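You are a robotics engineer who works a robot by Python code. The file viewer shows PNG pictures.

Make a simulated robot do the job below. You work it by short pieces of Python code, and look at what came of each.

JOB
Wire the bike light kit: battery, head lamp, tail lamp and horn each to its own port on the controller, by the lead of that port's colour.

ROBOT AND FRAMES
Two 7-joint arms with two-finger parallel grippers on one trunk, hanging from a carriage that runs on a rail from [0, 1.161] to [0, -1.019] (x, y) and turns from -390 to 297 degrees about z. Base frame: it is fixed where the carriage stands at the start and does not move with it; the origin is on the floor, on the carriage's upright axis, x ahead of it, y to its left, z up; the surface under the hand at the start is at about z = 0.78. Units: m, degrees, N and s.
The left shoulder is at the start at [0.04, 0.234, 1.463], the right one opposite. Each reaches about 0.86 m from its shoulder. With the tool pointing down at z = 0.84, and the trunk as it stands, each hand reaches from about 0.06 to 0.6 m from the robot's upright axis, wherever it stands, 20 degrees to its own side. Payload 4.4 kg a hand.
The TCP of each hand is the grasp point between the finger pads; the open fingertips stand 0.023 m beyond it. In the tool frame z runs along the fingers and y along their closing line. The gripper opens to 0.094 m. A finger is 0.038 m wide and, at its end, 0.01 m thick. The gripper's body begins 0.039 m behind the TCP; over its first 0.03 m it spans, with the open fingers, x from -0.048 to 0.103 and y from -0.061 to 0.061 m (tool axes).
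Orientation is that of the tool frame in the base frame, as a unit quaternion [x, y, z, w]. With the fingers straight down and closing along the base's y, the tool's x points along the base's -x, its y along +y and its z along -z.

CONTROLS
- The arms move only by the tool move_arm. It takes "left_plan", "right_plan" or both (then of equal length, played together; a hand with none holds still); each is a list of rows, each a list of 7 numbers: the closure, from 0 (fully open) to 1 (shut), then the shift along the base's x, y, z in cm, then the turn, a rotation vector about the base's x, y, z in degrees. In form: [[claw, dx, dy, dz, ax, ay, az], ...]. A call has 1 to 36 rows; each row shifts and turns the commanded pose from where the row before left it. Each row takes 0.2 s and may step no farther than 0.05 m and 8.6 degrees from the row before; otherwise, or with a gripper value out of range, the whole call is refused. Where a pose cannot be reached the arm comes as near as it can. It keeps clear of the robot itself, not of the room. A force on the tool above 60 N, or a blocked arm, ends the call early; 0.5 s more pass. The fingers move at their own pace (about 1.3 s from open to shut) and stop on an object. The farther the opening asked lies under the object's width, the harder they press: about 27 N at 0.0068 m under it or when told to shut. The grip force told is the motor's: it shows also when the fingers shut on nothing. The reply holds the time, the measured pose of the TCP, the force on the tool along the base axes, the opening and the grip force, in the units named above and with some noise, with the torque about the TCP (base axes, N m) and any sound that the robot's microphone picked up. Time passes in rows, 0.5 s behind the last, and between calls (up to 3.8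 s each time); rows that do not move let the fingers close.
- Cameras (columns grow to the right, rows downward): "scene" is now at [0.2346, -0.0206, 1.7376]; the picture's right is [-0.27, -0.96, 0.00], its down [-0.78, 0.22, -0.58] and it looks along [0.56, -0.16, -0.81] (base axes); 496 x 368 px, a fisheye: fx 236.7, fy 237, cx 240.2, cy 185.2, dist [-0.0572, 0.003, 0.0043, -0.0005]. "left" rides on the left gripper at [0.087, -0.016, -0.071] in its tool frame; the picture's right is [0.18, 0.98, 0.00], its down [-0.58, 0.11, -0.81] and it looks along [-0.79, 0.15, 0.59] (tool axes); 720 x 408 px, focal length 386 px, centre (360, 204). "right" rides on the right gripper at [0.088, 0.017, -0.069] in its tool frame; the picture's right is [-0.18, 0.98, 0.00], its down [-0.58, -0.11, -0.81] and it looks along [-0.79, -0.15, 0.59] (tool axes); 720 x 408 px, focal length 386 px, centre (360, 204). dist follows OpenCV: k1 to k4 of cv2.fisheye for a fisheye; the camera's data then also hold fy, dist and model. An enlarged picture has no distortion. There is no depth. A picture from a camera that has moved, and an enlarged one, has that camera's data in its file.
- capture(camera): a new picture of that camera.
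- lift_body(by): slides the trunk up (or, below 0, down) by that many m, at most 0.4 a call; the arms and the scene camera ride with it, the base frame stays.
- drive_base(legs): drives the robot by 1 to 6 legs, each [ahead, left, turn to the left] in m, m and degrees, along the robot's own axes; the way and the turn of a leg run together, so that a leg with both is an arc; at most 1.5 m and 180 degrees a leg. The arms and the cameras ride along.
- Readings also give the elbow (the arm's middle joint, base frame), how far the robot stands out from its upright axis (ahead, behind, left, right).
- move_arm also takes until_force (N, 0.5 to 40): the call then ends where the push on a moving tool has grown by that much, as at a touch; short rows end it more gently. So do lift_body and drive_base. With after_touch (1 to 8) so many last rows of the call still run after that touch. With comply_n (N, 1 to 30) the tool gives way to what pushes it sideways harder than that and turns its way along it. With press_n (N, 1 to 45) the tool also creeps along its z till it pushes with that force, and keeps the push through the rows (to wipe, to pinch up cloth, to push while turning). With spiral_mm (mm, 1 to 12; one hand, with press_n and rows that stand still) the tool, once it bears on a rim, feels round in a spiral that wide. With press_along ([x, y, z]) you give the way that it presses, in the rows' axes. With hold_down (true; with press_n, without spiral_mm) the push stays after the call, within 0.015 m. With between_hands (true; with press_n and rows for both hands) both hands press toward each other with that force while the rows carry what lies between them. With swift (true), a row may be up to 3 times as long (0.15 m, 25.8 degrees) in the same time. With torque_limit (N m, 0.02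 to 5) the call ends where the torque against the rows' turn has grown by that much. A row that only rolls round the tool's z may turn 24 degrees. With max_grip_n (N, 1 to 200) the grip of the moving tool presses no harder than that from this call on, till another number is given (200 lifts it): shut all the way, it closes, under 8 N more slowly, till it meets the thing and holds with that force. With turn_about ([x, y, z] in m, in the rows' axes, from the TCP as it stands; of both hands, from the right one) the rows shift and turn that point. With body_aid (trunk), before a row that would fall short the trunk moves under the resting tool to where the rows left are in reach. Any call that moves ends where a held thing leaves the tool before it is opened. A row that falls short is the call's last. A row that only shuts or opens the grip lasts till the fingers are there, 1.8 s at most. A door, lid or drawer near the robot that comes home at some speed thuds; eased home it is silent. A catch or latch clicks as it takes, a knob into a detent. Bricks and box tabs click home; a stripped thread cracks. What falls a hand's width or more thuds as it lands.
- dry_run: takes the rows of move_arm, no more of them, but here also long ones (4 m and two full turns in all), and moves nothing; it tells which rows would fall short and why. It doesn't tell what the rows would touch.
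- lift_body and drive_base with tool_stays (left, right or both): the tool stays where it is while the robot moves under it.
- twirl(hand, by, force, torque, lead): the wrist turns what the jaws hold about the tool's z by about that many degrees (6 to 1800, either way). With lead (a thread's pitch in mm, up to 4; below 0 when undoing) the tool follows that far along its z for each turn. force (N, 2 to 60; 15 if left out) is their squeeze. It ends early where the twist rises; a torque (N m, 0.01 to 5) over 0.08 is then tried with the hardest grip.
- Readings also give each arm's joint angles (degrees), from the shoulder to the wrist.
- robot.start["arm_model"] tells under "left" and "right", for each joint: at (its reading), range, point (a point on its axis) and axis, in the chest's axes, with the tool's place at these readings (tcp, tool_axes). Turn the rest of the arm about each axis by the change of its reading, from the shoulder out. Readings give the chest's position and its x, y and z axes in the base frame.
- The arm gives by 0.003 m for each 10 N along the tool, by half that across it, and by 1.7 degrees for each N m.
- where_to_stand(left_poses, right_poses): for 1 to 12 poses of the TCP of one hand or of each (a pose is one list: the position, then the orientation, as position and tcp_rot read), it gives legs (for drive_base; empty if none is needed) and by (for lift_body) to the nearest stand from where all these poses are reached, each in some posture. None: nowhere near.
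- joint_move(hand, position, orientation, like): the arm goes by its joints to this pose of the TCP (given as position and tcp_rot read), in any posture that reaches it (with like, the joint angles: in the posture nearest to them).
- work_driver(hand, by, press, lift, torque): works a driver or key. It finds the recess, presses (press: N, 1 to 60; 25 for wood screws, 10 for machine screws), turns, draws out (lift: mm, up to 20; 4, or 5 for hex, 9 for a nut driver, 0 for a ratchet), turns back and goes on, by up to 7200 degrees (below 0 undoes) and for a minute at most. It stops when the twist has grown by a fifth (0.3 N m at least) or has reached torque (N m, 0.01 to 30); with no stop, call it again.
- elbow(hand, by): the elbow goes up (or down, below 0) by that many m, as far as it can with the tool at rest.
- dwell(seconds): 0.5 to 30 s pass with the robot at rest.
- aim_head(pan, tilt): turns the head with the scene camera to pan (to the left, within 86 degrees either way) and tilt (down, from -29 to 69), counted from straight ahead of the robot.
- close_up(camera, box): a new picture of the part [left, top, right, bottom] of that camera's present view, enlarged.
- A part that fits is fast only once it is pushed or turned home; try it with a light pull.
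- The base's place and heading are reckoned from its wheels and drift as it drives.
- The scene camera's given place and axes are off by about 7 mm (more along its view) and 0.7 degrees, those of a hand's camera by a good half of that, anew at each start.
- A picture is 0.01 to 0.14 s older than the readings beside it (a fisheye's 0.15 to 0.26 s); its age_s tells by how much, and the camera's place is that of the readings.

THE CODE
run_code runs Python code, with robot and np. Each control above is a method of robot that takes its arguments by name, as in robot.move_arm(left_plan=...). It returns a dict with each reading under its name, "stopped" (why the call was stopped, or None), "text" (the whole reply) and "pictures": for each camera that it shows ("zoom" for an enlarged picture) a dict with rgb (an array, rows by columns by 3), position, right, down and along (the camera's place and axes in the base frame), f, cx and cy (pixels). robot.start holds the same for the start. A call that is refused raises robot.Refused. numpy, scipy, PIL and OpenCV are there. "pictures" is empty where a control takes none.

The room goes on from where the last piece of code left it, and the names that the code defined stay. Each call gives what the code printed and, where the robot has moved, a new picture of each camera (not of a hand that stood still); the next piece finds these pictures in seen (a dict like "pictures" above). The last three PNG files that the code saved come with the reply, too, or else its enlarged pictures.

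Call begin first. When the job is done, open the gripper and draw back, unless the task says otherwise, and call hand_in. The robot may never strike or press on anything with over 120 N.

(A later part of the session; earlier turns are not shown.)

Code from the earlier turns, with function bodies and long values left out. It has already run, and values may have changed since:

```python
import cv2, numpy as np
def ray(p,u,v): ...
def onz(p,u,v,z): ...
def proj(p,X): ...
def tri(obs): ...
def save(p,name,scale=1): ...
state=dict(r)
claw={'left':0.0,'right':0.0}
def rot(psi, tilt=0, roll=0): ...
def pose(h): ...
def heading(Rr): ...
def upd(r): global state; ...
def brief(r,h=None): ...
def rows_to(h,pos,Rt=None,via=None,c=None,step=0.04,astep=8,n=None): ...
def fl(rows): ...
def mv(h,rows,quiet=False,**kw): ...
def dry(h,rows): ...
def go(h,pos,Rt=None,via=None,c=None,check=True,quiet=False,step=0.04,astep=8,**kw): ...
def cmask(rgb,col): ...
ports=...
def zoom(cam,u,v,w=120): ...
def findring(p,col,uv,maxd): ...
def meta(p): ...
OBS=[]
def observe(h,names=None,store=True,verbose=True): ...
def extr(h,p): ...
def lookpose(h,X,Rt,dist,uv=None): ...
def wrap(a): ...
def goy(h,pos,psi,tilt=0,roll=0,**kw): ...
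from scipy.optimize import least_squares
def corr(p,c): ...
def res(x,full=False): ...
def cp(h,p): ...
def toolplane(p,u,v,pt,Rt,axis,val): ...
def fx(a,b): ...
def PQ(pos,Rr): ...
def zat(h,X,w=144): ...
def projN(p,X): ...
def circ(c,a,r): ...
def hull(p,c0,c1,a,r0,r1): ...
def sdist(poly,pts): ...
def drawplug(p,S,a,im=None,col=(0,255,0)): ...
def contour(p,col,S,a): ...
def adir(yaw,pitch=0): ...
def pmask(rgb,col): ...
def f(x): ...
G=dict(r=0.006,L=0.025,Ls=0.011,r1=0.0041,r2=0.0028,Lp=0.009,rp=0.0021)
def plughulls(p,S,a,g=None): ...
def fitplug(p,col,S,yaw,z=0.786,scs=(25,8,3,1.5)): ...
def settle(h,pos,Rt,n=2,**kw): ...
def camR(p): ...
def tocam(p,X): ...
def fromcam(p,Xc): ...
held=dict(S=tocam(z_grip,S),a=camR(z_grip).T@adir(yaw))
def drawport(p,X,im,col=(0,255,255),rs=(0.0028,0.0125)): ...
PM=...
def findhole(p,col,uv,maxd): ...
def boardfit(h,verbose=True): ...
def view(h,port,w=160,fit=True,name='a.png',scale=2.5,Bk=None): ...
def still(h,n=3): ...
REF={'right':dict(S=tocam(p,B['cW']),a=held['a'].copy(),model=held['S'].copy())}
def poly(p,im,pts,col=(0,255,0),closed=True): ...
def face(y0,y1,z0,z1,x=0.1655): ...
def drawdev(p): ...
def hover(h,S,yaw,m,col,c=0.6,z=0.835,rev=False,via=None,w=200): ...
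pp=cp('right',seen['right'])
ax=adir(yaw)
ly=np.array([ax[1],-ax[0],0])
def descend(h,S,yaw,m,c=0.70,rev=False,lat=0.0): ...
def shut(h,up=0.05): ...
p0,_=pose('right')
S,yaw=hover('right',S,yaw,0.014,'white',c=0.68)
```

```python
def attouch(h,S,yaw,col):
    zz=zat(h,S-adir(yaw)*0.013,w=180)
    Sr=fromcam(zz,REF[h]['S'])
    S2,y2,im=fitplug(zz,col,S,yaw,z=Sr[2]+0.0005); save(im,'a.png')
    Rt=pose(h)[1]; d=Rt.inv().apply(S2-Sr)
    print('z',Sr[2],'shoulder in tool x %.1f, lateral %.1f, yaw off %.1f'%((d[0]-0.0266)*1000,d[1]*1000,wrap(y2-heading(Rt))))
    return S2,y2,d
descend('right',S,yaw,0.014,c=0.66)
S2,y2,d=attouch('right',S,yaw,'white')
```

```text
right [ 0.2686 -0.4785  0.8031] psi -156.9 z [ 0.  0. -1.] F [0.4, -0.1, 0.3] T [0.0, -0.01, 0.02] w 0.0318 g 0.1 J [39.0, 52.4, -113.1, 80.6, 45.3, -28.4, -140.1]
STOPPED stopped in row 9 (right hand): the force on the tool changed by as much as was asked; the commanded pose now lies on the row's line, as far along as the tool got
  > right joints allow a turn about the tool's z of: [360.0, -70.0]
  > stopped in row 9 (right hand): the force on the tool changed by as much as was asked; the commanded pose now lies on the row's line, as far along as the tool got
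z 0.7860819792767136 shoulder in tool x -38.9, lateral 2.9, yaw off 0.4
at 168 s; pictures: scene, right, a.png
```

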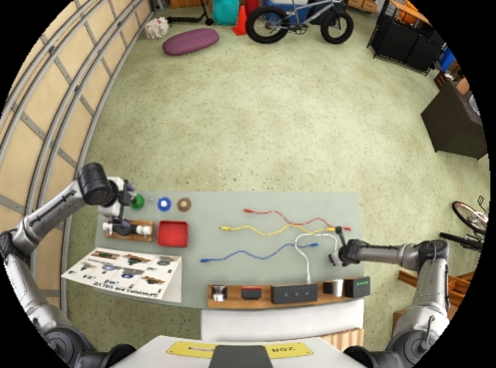

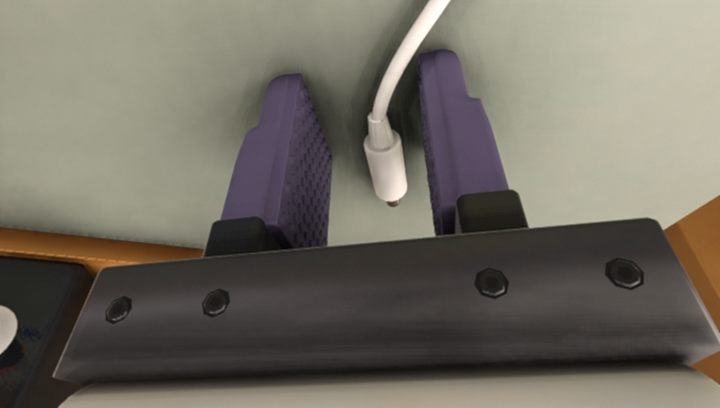

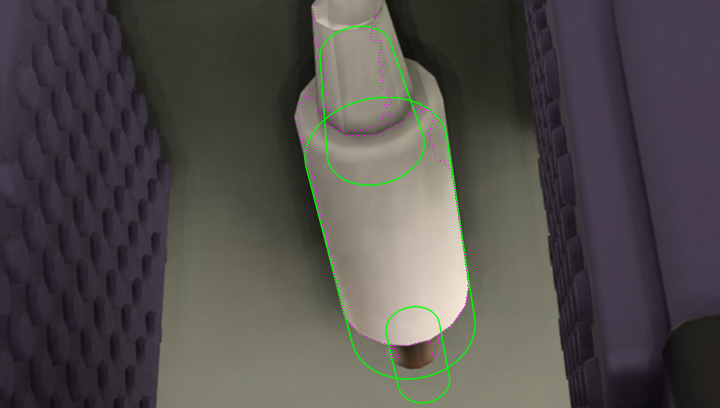

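```python
def edgepts(p,S,a):
    # visible outline of body + rear rim + cone base, with normals
    Hs=plughulls(p,S,a); out=[]
    for k in (0,1):
        H=Hs[k];B=np.roll(H,-1,0)
        for A_,B_ in zip(H,B):
            L=np.linalg.norm(B_-A_);n=max(1,int(L/5));t=(B_-A_)/max(L,1e-9)
            for i in range(n): out.append([*(A_+(B_-A_)*(i+.5)/n),t[1],-t[0],L/n,k])
    o=np.array(out)
    keep=np.where(o[:,5]==0,sdist(Hs[1],o[:,:2])>0,True)
    return o[keep]
def gradimg(p,sig):
    g=cv2.GaussianBlur(np.log(p['rgb'].astype(np.float32)+25),(0,0),sig)
    return cv2.Sobel(g,cv2.CV_32F,1,0)*sig/8,cv2.Sobel(g,cv2.CV_32F,0,1)*sig/8
def escore(p,gr,S,a,cap=0.08):
    o=edgepts(p,S,a); mx=(o[:,0]-.5).astype(np.float32)[None];my=(o[:,1]-.5).astype(np.float32)[None]
    gx=cv2.remap(gr[0],mx,my,cv2.INTER_LINEAR)[0];gy=cv2.remap(gr[1],mx,my,cv2.INTER_LINEAR)[0]
    v=np.linalg.norm(gx*o[:,2:3]+gy*o[:,3:4],axis=1)
    return (np.tanh(v/cap)*o[:,4]).sum()/o[:,4].sum()
from scipy.optimize import minimize
def edgefit(p,S,yaw,span=0.008):
    ax=adir(yaw);ly=np.array([-ax[1],ax[0],0])
    gr=gradimg(p,3.0)
    best=max(((escore(p,gr,S+ax*u+ly*v,ax),u,v) for u in np.arange(-span,span+1e-6,0.001) for v in np.arange(-0.002,0.0021,0.0005)))
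    x=np.array([best[1]*1000,best[2]*1000,0])
    for sig in (3.0,1.5):
        gr=gradimg(p,sig)
        x=minimize(lambda x:-escore(p,gr,S+ax*x[0]/1000+ly*x[1]/1000,adir(yaw+x[2]*2)),x,method='Nelder-Mead',options=dict(initial_simplex=x+np.vstack([np.zeros(3),np.eye(3)*0.4]),xatol=0.02,fatol=1e-4)).x
    S=S+ax*x[0]/1000+ly*x[1]/1000; yaw=yaw+x[2]*2
    return S,yaw,drawplug(p,S,adir(yaw))
def attouch(h,S,yaw,col):
    zz=zat(h,S-adir(yaw)*0.013,w=200)
    Sr=fromcam(zz,REF[h]['S'])
    S2,y2,im=fitplug(zz,col,S,yaw,z=Sr[2]+0.0005)
    S2,y2,im=edgefit(zz,S2,y2); save(im,'a.png')
    Rt=pose(h)[1]; d=Rt.inv().apply(S2-Sr)
    print('z',Sr[2],'shoulder in tool x %.1f, lateral %.1f, yaw off %.1f'%((d[0]-0.0266)*1000,d[1]*1000,wrap(y2-heading(Rt))))
    return S2,y2,d
S2,y2,d=attouch('right',S,yaw,'white')
```

```text
z 0.7860819792767136 shoulder in tool x -33.4, lateral 2.8, yaw off 0.1
at 168 s; pictures: a.png
```

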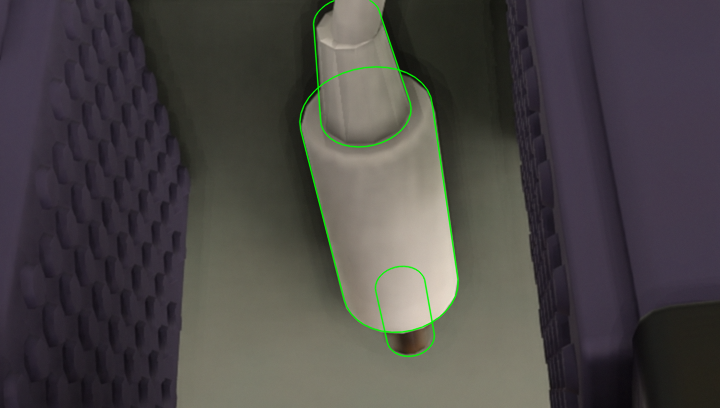

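```python
def grip(h,d,xt=None):
    Rt=pose(h)[1]
    dx=0 if xt is None else (d[0]-0.0266)-xt
    sh=Rt.apply([dx,d[1],0])*100
    mv(h,[[claw[h],0,0,0.05,0,0,0],[claw[h],sh[0],sh[1],0,0,0,0]],quiet=True)
    r=mv(h,[[1,0,0,0,0,0,0]]*2)
    held['S']=REF[h]['S']+REF[h]['a']*(-(d[0]-dx)); held['a']=REF[h]['a'].copy(); held['xt']=d[0]-dx-0.0266
def inhand(h,name='a.png'):
    p=cp(h,robot.capture(camera=h)['pictures'][h]); Sx=fromcam(p,held['S']);ax=camR(p)@held['a']
    u,v=proj(p,Sx-ax*0.012); zz=cp(h,zoom(h,u,v,216))
    raw=zz['rgb']; raw=(255*(raw/255.)**0.6).astype(np.uint8)
    im=drawplug(zz,Sx,ax,raw.copy())
    save(np.hstack([raw[:,260:460],im[:,260:460]]),name,3); return zz
grip('right',d)
mv('right',[[1,0,0,1.0,0,0,0]]*4)
zh=inhand('right')
```

```text
right [ 0.2697 -0.4825  0.8039] psi -157.2 z [ 0.  0. -1.] F [1.0, 0.5, -1.0] T [0.01, 0.0, 0.01] w 0.0104 g 27.0 J [39.1, 52.5, -113.1, 80.4, 45.7, -28.2, -140.3]
  > right joints allow a turn about the tool's z of: [360.0, -70.0]
right [ 0.2696 -0.4817  0.8446] psi -157.2 z [ 0.  0. -1.] F [0.4, -0.5, -0.4] T [-0.02, -0.01, -0.02] w 0.0104 g 26.8 J [42.3, 58.0, -112.7, 89.8, 44.1, -32.9, -139.4]
  > right joints allow a turn about the tool's z of: [360.0, -60.0]
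at 171 s; pictures: scene, right, a.png
```

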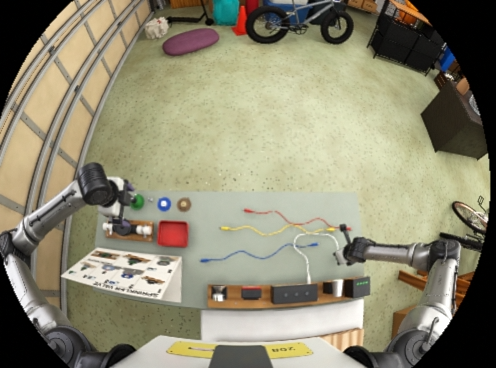

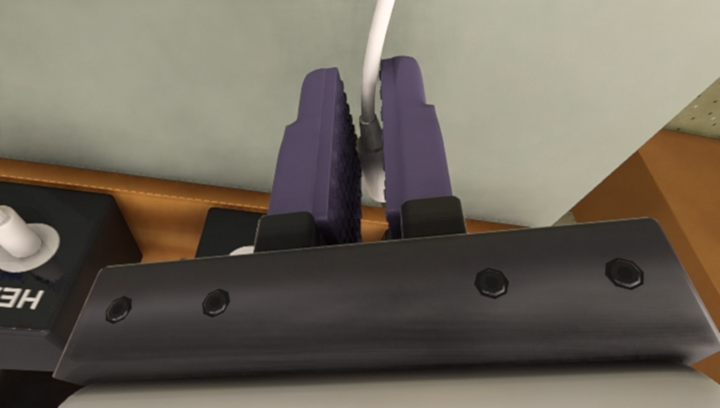

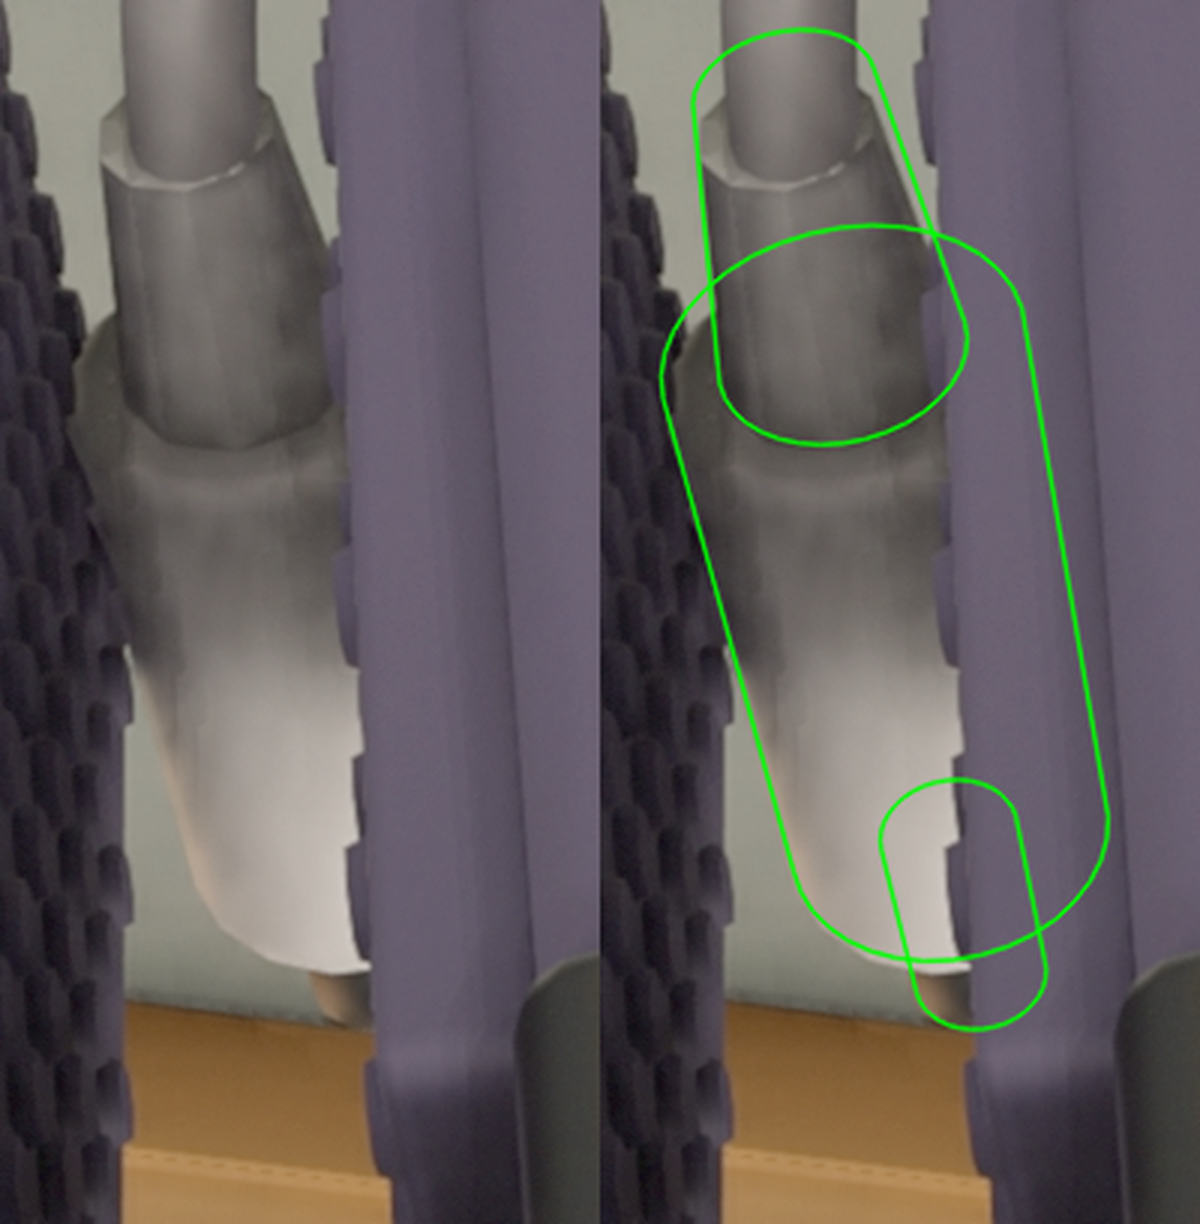

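```python
held['S']=held['S']+held['a']*0.0005; held['xt']-=0.0005
def prepose(port,gap,Rt):
    tip=PM[port]+np.array([gap,0,0])
    return tip-Rt.apply([held['xt']-0.010,0,0.0176])
Rt=rot(180,0,45)
go('right',prepose('head',0.045,rot(180))+[0,0,0.005],rot(180),step=0.015,astep=6)
go('right',prepose('head',0.03,Rt),Rt,step=0.015,astep=5)
d=view('right','head',w=240)
```

```text
right [ 0.2538 -0.4458  0.848 ] psi -180.0 z [ 0.  0. -1.] F [0.5, 0.0, -0.2] T [-0.02, 0.0, 0.01] w 0.0104 g 27.1 J [35.4, 57.8, -104.1, 95.1, 37.9, -39.9, -113.0]
  > right joints allow a turn about the tool's z of: [360.0, -90.0]
right [ 0.2392 -0.4302  0.842 ] psi 179.9 z [-0.0008 -0.7061 -0.7081] F [0.4, -0.3, -0.1] T [0.02, 0.02, 0.02] w 0.0104 g 26.8 J [32.6, 39.9, -107.2, 88.5, 24.2, -90.8, -95.4]
  > right joints allow a turn about the tool's z of: [340.0, -90.0]
['bat'] shift [-0.807   0.0291  1.5928] rot [-0.028   0.0315 -0.0148] res mm [-0. -0.]
port-tip mm [-32.5207  -3.1346  -1.9057] axis [-1.      0.0055  0.0021]
at 175 s; pictures: scene, right, a.png
```

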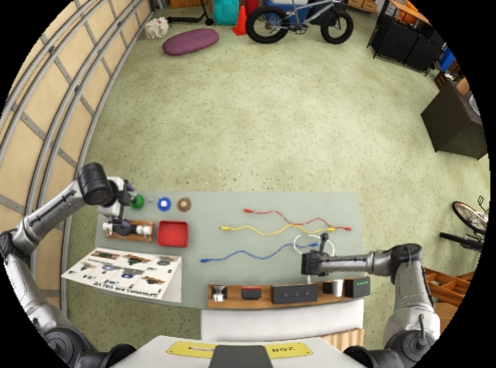

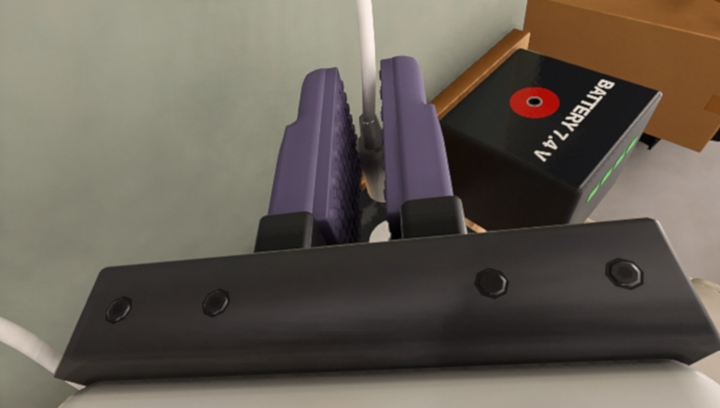

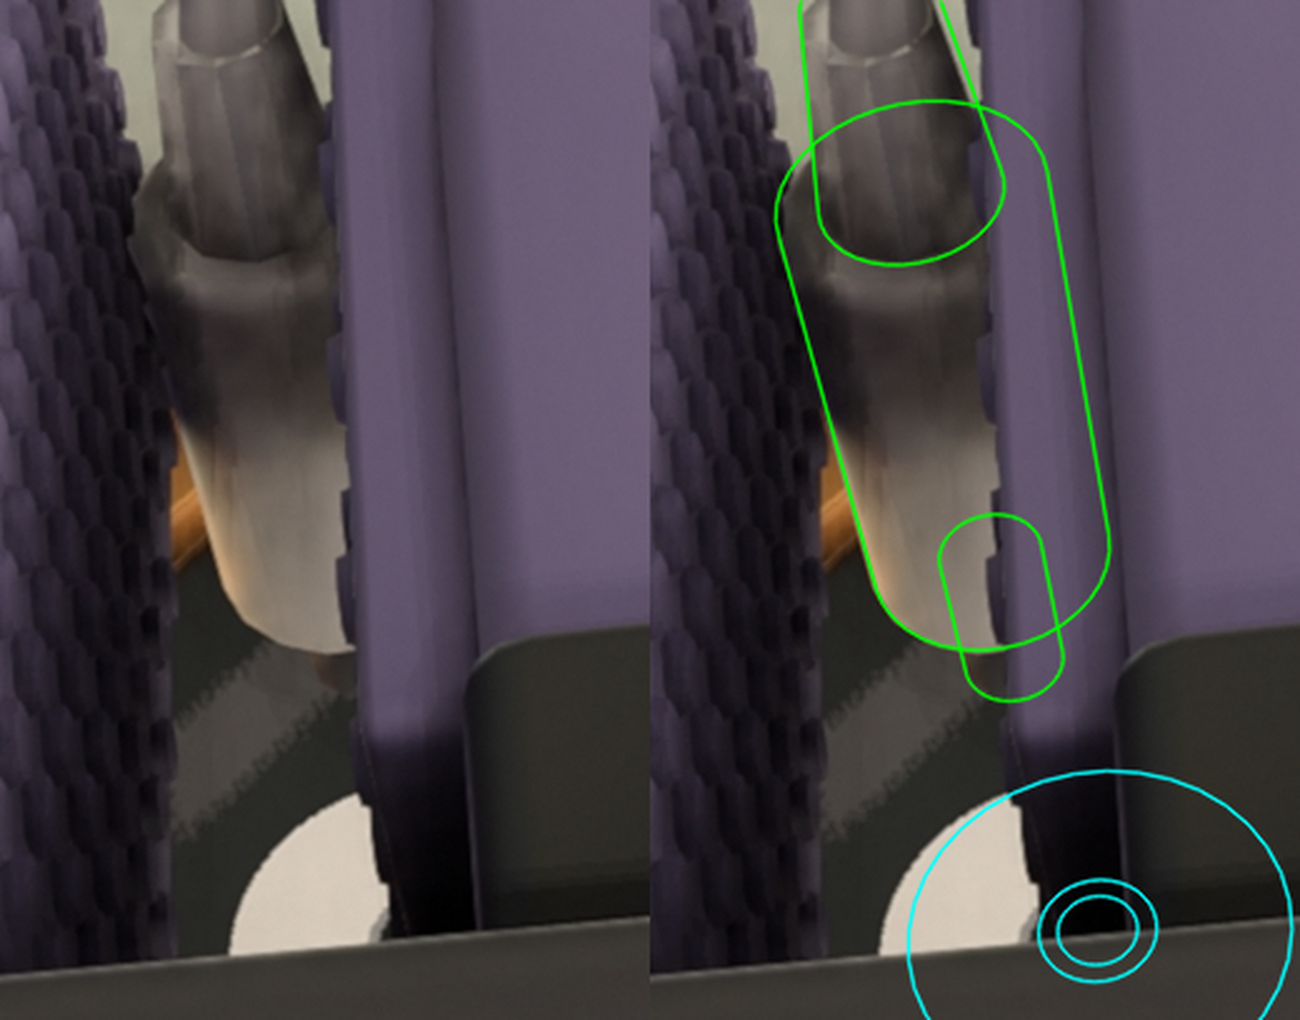

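```python
rs=[]
for o in OBS:
    q=cp(o['h'],o['cam']); X=PM[o['n']]; 
    if np.hypot(*(proj(o['cam'],X)-[o['cam']['cx'],o['cam']['cy']]))/q['f']<0.3: rs.append(max(o['axes'])/q['f']*((X-q['position'])@q['along'])/2)
print('ring r',np.median(rs))
RO,RI=0.0129,0.00395
def ringsearch(z,X,col):
    f=z['rgb'].astype(np.float32)
    ch={'white':f.min(-1),'yellow':f[...,0]+f[...,1]-2*f[...,2]+f[...,0]*0.2,'red':2*(f[...,0]-f[...,1:].max(-1)),'blue':2*(f[...,2]-f[...,0])}[col]
    ch=np.log(np.clip(ch,0,None)+25)
    th=np.linspace(0,2*np.pi,180,endpoint=False); U=np.stack([0*th,np.cos(th),np.sin(th)],1)
    def score(dy,dz,g,e):
        C=X+[0,dy/1000,dz/1000];tot=0
        for Rr,sg,w in((RO,1,1.0),(RI,-1,0.5)):
            v=[]
            for ee in(-e,e):
                q=projN(z,C+U*(Rr+ee)).astype(np.float32)-.5
                v.append(cv2.remap(g,q[None,:,0].copy(),q[None,:,1].copy(),cv2.INTER_LINEAR,borderMode=cv2.BORDER_REPLICATE)[0])
            tot+=w*np.clip(sg*(v[0]-v[1]),0,0.8).sum()
        return tot
    g=cv2.GaussianBlur(ch,(0,0),1.5)
    b=max((score(a,b_,g,0.0004),a,b_) for a in np.arange(-3.5,3.6,0.25) for b_ in np.arange(-3.5,3.6,0.25))
    b=max((score(a,b_,g,0.00015),a,b_) for a in b[1]+np.arange(-.5,.51,0.05) for b_ in b[2]+np.arange(-.5,.51,0.05))
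    return X+[0,b[1]/1000,b[2]/1000],b[0]
def boardfit(h,verbose=True,target=None):
    p=cp(h,robot.capture(camera=h)['pictures'][h]); ob=[]
    for n,X in PM.items():
        if (X-p['position'])@p['along']<0.03 or n==target or n in DONE: continue
        u,v=proj(p,X)
        if not(5<u<715 and 5<v<275): continue
        z=cp(h,zoom(h,u,v,144)); b=findhole(z,ports[n][1],proj(z,X),150)
        if b: ob.append((n,z,np.array(b[:2]),0.0001))
    def f(x):
        out=[]
        for n,z,uv,sg in ob:
            X=PM[n]+x[:3]+np.cross(x[3:6],PM[n]-p['position'])
            out+=list((proj(z,X)-uv)/z['f']*((X-z['position'])@z['along'])/sg)
        return np.r_[out,x[:3]/0.002,x[3:6]/0.003]
    def solve():
        x=least_squares(f,np.zeros(6),x_scale=0.001).x
        return x,{n:PM[n]+x[:3]+np.cross(x[3:6],PM[n]-p['position']) for n in PM}
    x,out=solve()
    if target:
        z=cp(h,zoom(h,*proj(p,out[target]),160)); C,sc=ringsearch(z,out[target],ports[target][1])
        if verbose: print('ring found at',(C-out[target])*1000,'score %.1f'%sc)
        ob.append((target,z,proj(z,C),0.0002)); x,out=solve()
    if verbose: print([o[0] for o in ob],'shift',np.round(x[:3]*1000,1),'rot',np.round(np.degrees(x[3:]),2),'res',np.round(f(x)[:-6],1))
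    return out,p
DONE={'cW'}
def view(h,port,w=160,name='a.png',scale=2.2,ring=True):
    B,p=boardfit(h,target=port if ring else None)
    Sx=fromcam(p,held['S']);ax=camR(p)@held['a']
    u,v=proj(p,Sx-ax*0.003); zz=cp(h,zoom(h,u,v,w))
    raw=(255*(zz['rgb']/255.)**0.7).astype(np.uint8)
    im=drawplug(zz,Sx,ax,raw.copy()); drawport(zz,B[port],im,rs=(RI,RO))
    tip=Sx+ax*G['Lp']
    print('port-tip mm',(B[port]-tip)*1000,'axis',ax)
    save(np.hstack([raw[:,230:490],im[:,230:490]]),name,scale)
    return B[port]-tip
def nudge(h,d,step=0.003,**kw):
    d=np.array(d,float); n=max(1,int(np.ceil(np.linalg.norm(d)/step)))
    return mv(h,[[claw[h],*(d/n*100),0,0,0]]*n,**kw)
nudge('right',[-0.0225,-0.0025,-0.002],until_force=3)
d=view('right','head',w=200)
```

```text
ring r 0.012770233183704571
right [ 0.2182 -0.4323  0.8416] psi 179.9 z [-0.0008 -0.7043 -0.7099] F [-0.4, -0.3, -0.5] T [0.01, 0.03, -0.01] w 0.0104 g 27.4 J [31.0, 40.9, -107.8, 90.2, 22.8, -91.1, -93.4]
  > right joints allow a turn about the tool's z of: [340.0, -100.0]
ring found at [0.   0.5  0.65] score 34.1
['bat', 'head'] shift [-0.3  0.2  2.4] rot [0.13 0.04 0.1 ] res [ 0.2  0.2 -0.4 -0.6]
port-tip mm [-10.238    0.4099  -0.2403] axis [-1.      0.0037  0.0035]
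at 177 s; pictures: scene, right, a.png
```

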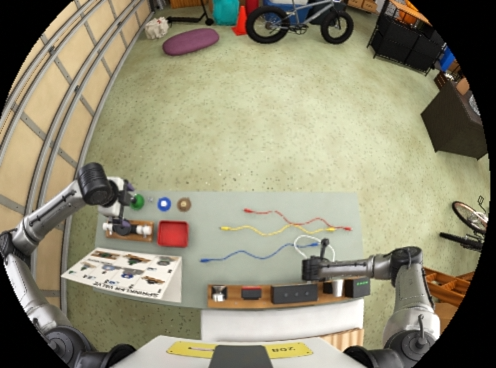

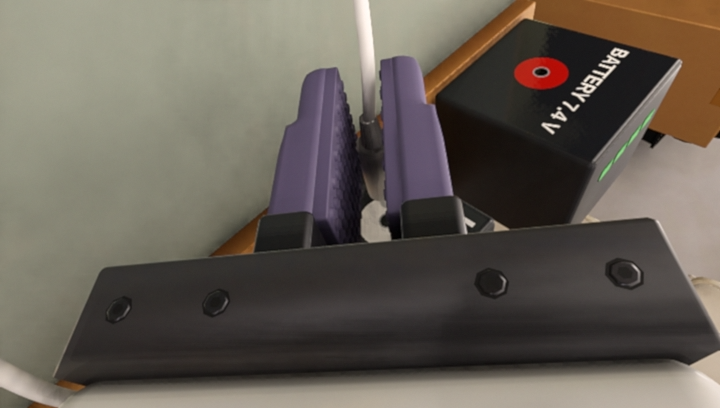

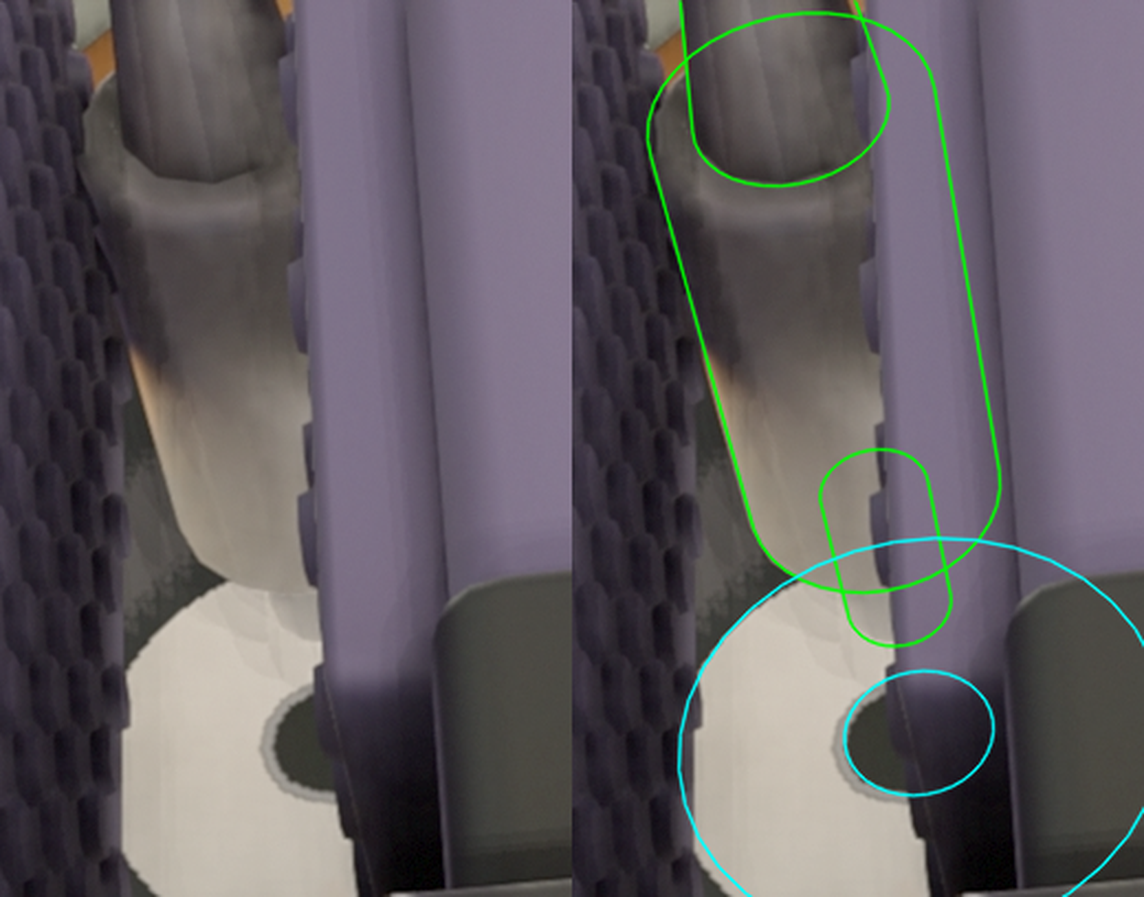

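```python
RI=0.0042;RO=0.0128
nudge('right',[-0.007,0.0004,-0.0002],step=0.002,until_force=3)
d=view('right','head',name='b.png')
if max(abs(d[1]),abs(d[2]))<0.0008:
    r=mv('right',[[1,-0.08,0,0,0,0,0]]*16,until_force=4)
    d=view('right','head')
```

```text
right [ 0.2099 -0.4329  0.8384] psi 179.9 z [-0.0008 -0.7043 -0.7099] F [0.6, 0.6, -0.1] T [0.0, -0.04, 0.0] w 0.0104 g 27.1 J [30.3, 41.0, -108.0, 90.6, 22.3, -91.2, -92.6]
  > right joints allow a turn about the tool's z of: [340.0, -100.0]
ring found at [0.   1.5  0.35] score 38.0
['bat', 'head'] shift [1.  1.5 2.7] rot [0.04 0.03 0.08] res [ 0.   0.2 -0.1 -0.5]
port-tip mm [-0.9415  1.3791  1.5023] axis [-1.      0.004   0.0047]
at 178 s; pictures: scene, right, b.png
```

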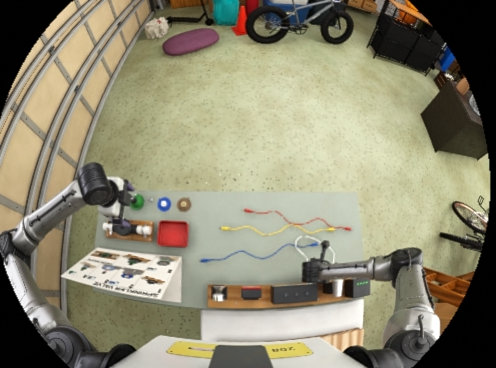

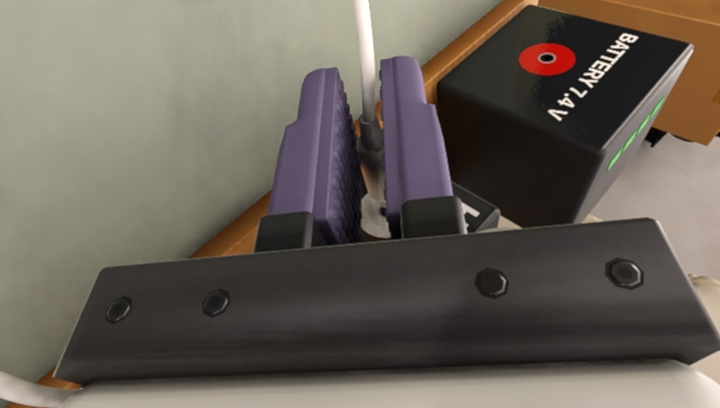

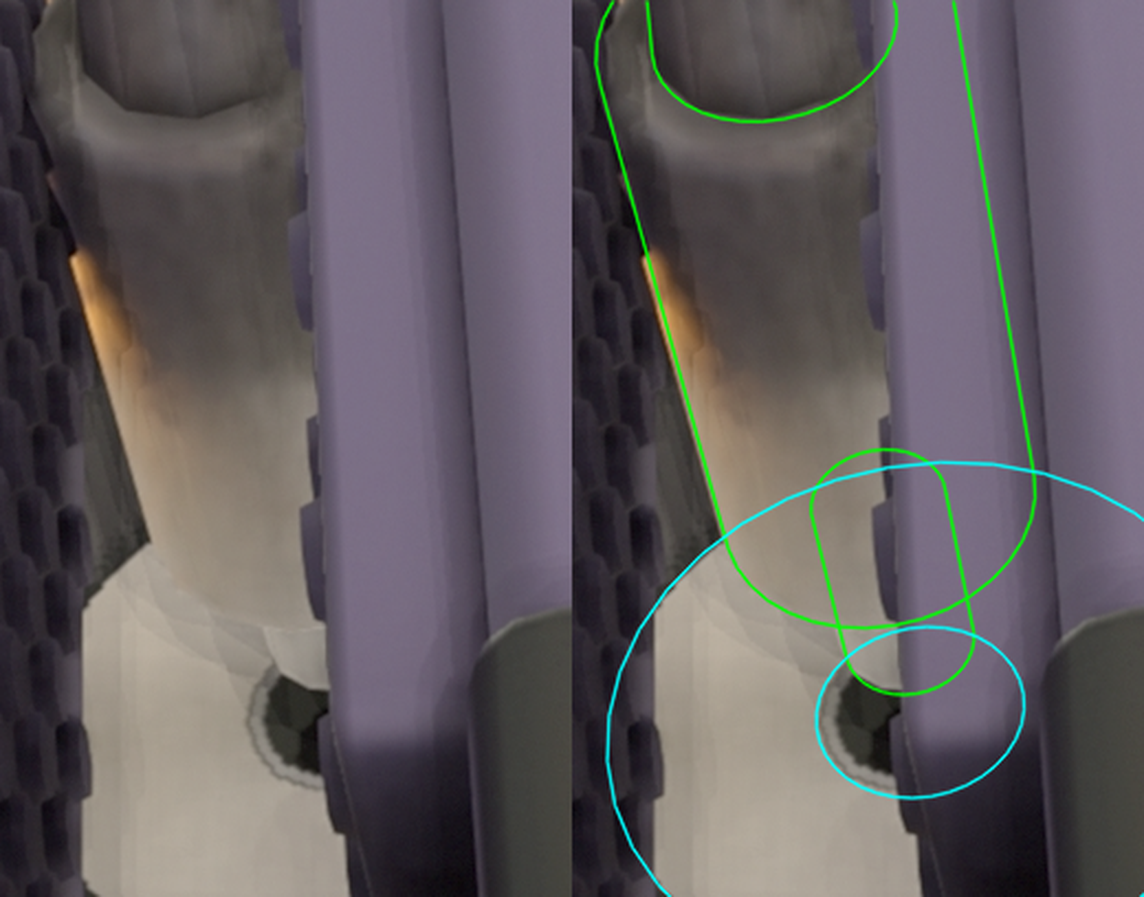

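```python
for i in range(2): d=view('right','head',name='b.png')
nudge('right',[0.0,d[1]*0.6,d[2]*0.6],quiet=True)
r=mv('right',[[1,-0.06,0,0,0,0,0]]*16,until_force=3.5)
r=mv('right',still('right',4))
d=view('right','head')
```

```text
ring found at [0.   1.5  0.35] score 37.2
['bat', 'head'] shift [1.  1.5 2.7] rot [0.04 0.03 0.08] res [ 0.   0.2 -0.1 -0.5]
port-tip mm [-0.9412  1.3786  1.5028] axis [-1.      0.004   0.0047]
ring found at [0.   1.5  0.35] score 37.3
['bat', 'head'] shift [1.  1.5 2.7] rot [0.04 0.03 0.08] res [ 0.   0.2 -0.1 -0.5]
port-tip mm [-0.9415  1.3791  1.5023] axis [-1.      0.004   0.0047]
right [ 0.2043 -0.4308  0.8401] psi 179.8 z [ 0.0011 -0.7043 -0.7099] F [2.8, 0.8, -1.0] T [0.03, -0.09, 0.0] w 0.0104 g 26.8 J [29.9, 41.2, -108.2, 91.3, 21.9, -91.7, -91.9]
STOPPED stopped in row 15 (right hand): the force on the tool changed by as much as was asked; the commanded pose now lies on the row's line, as far along as the tool got
  > right joints allow a turn about the tool's z of: [340.0, -100.0]
  > stopped in row 15 (right hand): the force on the tool changed by as much as was asked; the commanded pose now lies on the row's line, as far along as the tool got
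right [ 0.2043 -0.4307  0.8401] psi 179.8 z [ 0.0011 -0.7043 -0.7099] F [2.0, 0.4, -0.1] T [0.01, -0.08, 0.05] w 0.0104 g 26.9 J [29.9, 41.2, -108.2, 91.3, 21.9, -91.7, -91.9]
  > right joints allow a turn about the tool's z of: [340.0, -100.0]
ring found at [0.   1.25 0.2 ] score 28.4
['bat', 'head'] shift [0.6 1.6 1.8] rot [0.02 0.02 0.04] res [-0.   0.1  0.  -0.3]
port-tip mm [4.2512 0.4258 0.5148] axis [-1.      0.0047  0.0031]
at 183 s; pictures: scene, right, b.png, a.png
```

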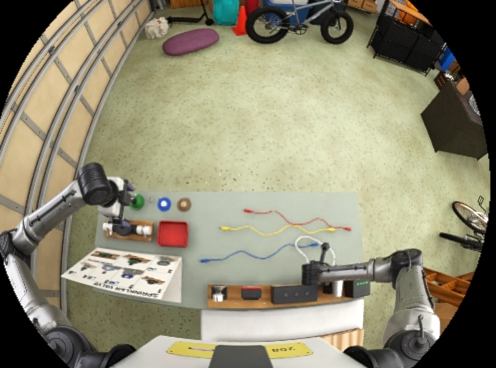

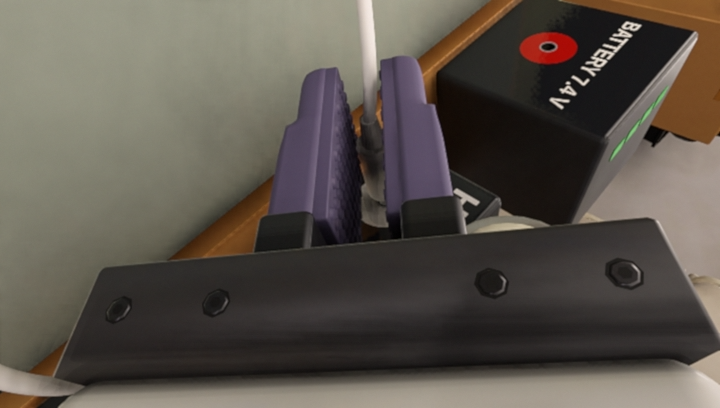

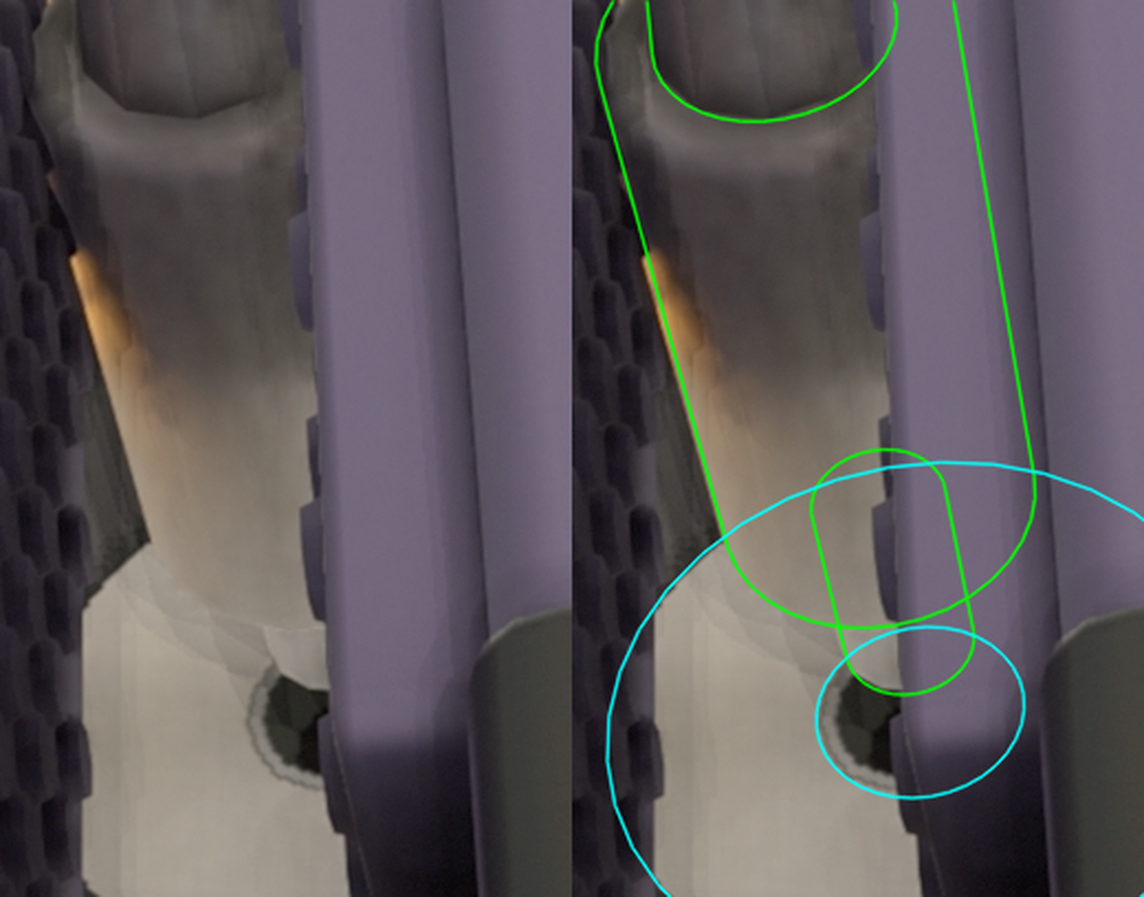

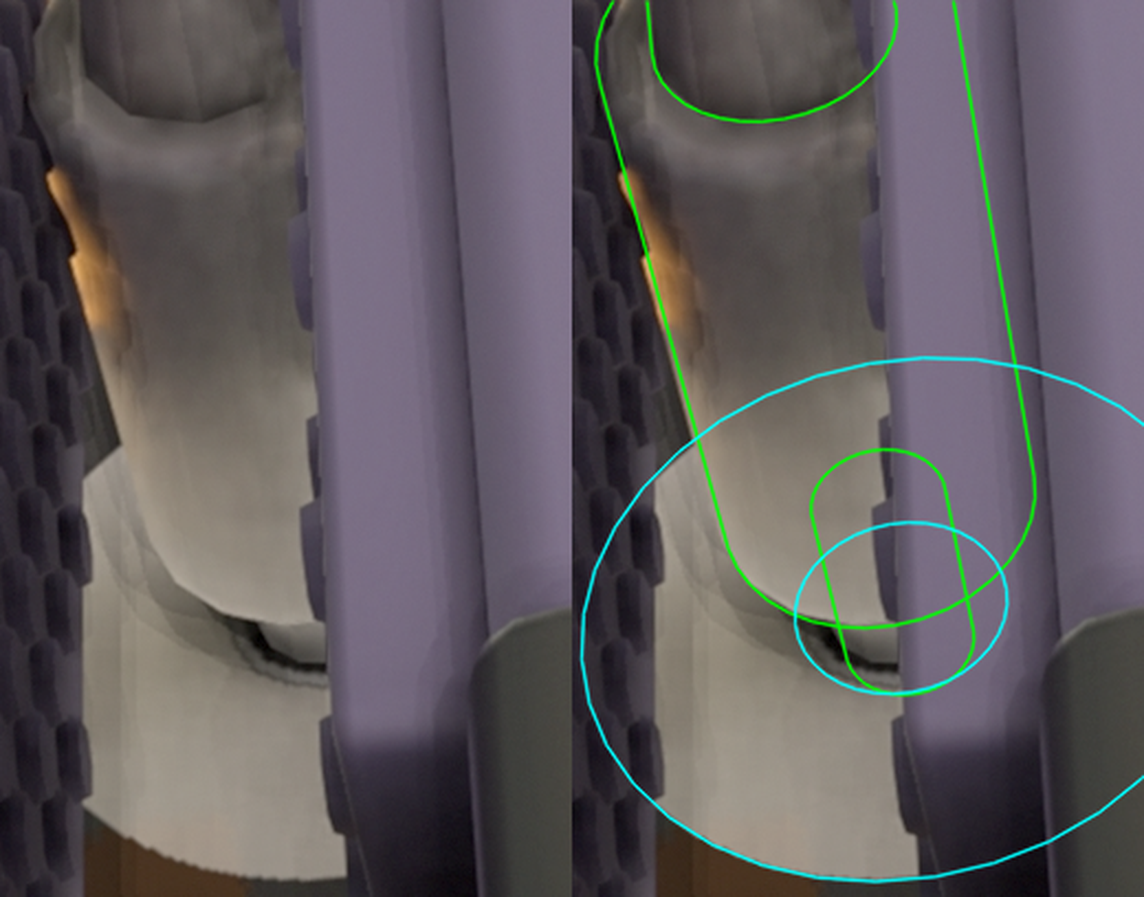

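```python
r=mv('right',[[1,-0.06,0,0,0,0,0]]*25,until_force=14)
d=view('right','head')
```

```text
right [ 0.1987 -0.4317  0.8412] psi 179.4 z [ 0.014  -0.703  -0.7111] F [13.5, -0.2, -3.3] T [0.07, -0.25, 0.15] w 0.0104 g 27.0 J [29.1, 41.6, -108.6, 92.2, 20.5, -92.0, -90.5]
  > right joints allow a turn about the tool's z of: [340.0, -100.0]
  > heard: snap
ring found at [0.   1.05 0.35] score 19.4
['bat', 'head'] shift [-0.   1.3  2. ] rot [0.05 0.03 0.06] res [ 0.   0.1 -0.1 -0.4]
port-tip mm [10.9145  0.4866  0.6607] axis [-0.9999  0.0004 -0.0109]
at 188 s; pictures: scene, right, a.png
```

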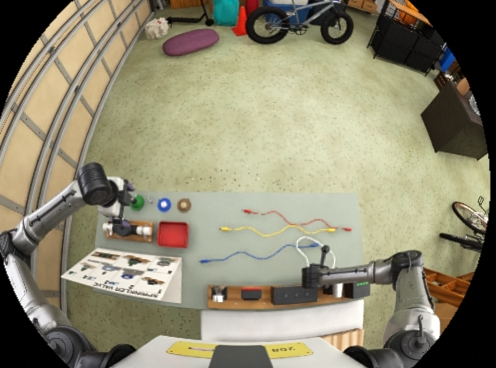

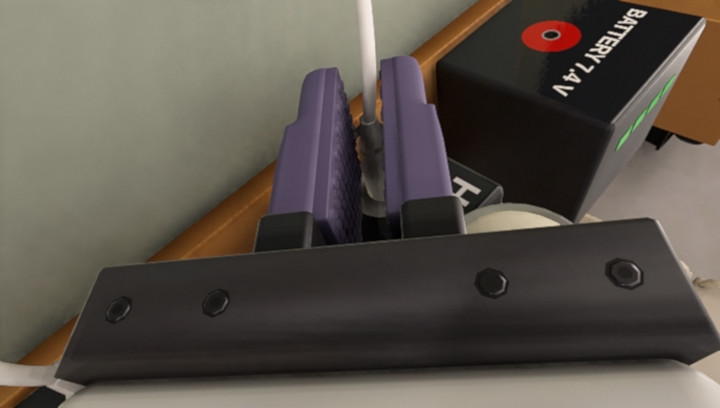

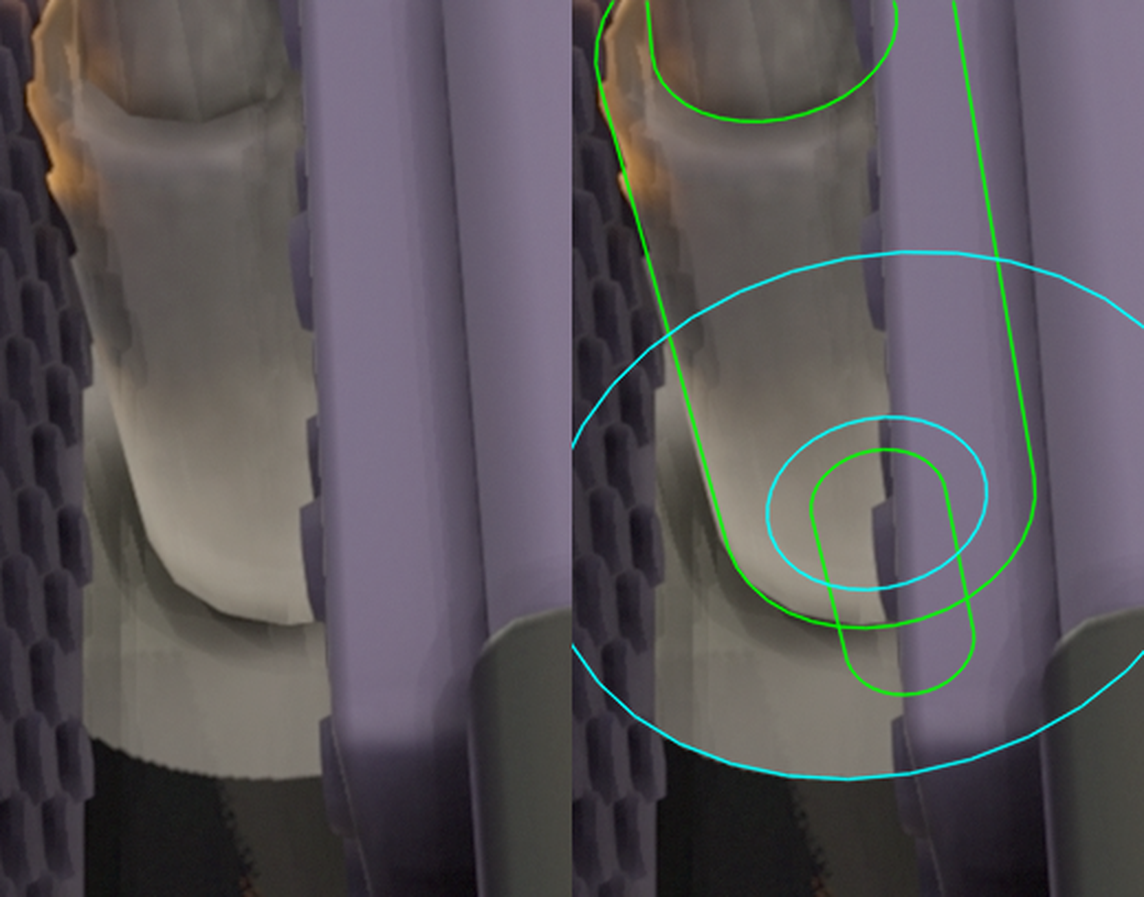

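```python
def release(h,port,c=0.72,check=True):
    for i in range(10):
        F0=state[h+'_ft_force'][0]
        st=0.2 if F0>6 else 0.1
        r=mv(h,[[1,st,0,0,0,0,0]]*2+still(h,4),quiet=True); print(state[h+'_position'],state[h+'_ft_force'],[l for l in r['text'].split('\n') if 'heard' in l])
        if state[h+'_ft_force'][0]<-1.8: break
    else: print('NO HOLD'); return False
    if check: d=view(h,port,name='b.png')
    mv(h,[[1,0.06*state[h+'_ft_force'][0],0,0,0,0,0]]+still(h),quiet=True)
    mv(h,[[c,0,0,0,0,0,0]]*2)
    up=-pose(h)[1].apply([0,0,1])
    mv(h,[[c,*((up*0.008+[0.002,0,0])*100),0,0,0]]*6,until_force=5)
    DONE.add(port); return True
if release('right','head'):
    go('right',[0.27,-0.46,0.94],rot(180),step=0.02,astep=6)
    goy('right',[0.26,-0.50,0.93],140,15,c=0.2)
    save(zat('right',PM['head'],200),'a.png')
```

```text
[0.1988, -0.4318, 0.841] [8.0, -0.2, -2.9] []
[0.1989, -0.4319, 0.8407] [2.7, 1.0, -1.3] []
[0.1972, -0.4317, 0.8419] [-2.4, -0.2, 0.1] []
ring found at [0.   0.4  0.15] score 18.5
['bat', 'head'] shift [0.3 0.3 0.8] rot [0.02 0.01 0.04] res [ 0.   0.1 -0.1 -0.2]
port-tip mm [11.071   0.4911  0.6024] axis [-1.      0.0056  0.007 ]
right [ 0.1971 -0.4316  0.842 ] psi 179.7 z [ 0.0029 -0.7106 -0.7036] F [-0.5, 0.8, 0.4] T [0.02, -0.04, -0.01] w 0.0266 g 0.0 J [29.4, 41.2, -108.3, 91.6, 21.4, -92.3, -91.2]
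  > right joints allow a turn about the tool's z of: [340.0, -100.0]
right [ 0.2093 -0.3965  0.8751] psi 179.7 z [ 0.0029 -0.7106 -0.7036] F [-0.6, 0.3, 0.1] T [0.0, -0.05, -0.04] w 0.0266 g 0.0 J [31.5, 40.5, -106.9, 98.4, 23.5, -99.7, -91.0]
  > right joints allow a turn about the tool's z of: [340.0, -100.0]
right [ 0.2689 -0.4609  0.9394] psi -179.9 z [-0.004  0.006 -1.   ] F [-0.4, 0.1, -0.1] T [-0.01, -0.02, 0.01] w 0.0266 g 0.1 J [40.7, 68.7, -100.2, 109.4, 44.9, -47.5, -119.7]
  > right joints allow a turn about the tool's z of: [360.0, -70.0]
right [ 0.2612 -0.4996  0.9301] psi 139.9 z [-0.196   0.1687 -0.966 ] F [-1.2, 0.0, -0.7] T [-0.04, 0.0, -0.01] w 0.0755 g 0.1 J [38.2, 70.5, -95.5, 98.8, 76.5, -44.9, -110.4]
  > right joints allow a turn about the tool's z of: [280.0, -60.0]
at 200 s; pictures: scene, right, b.png, a.png
```

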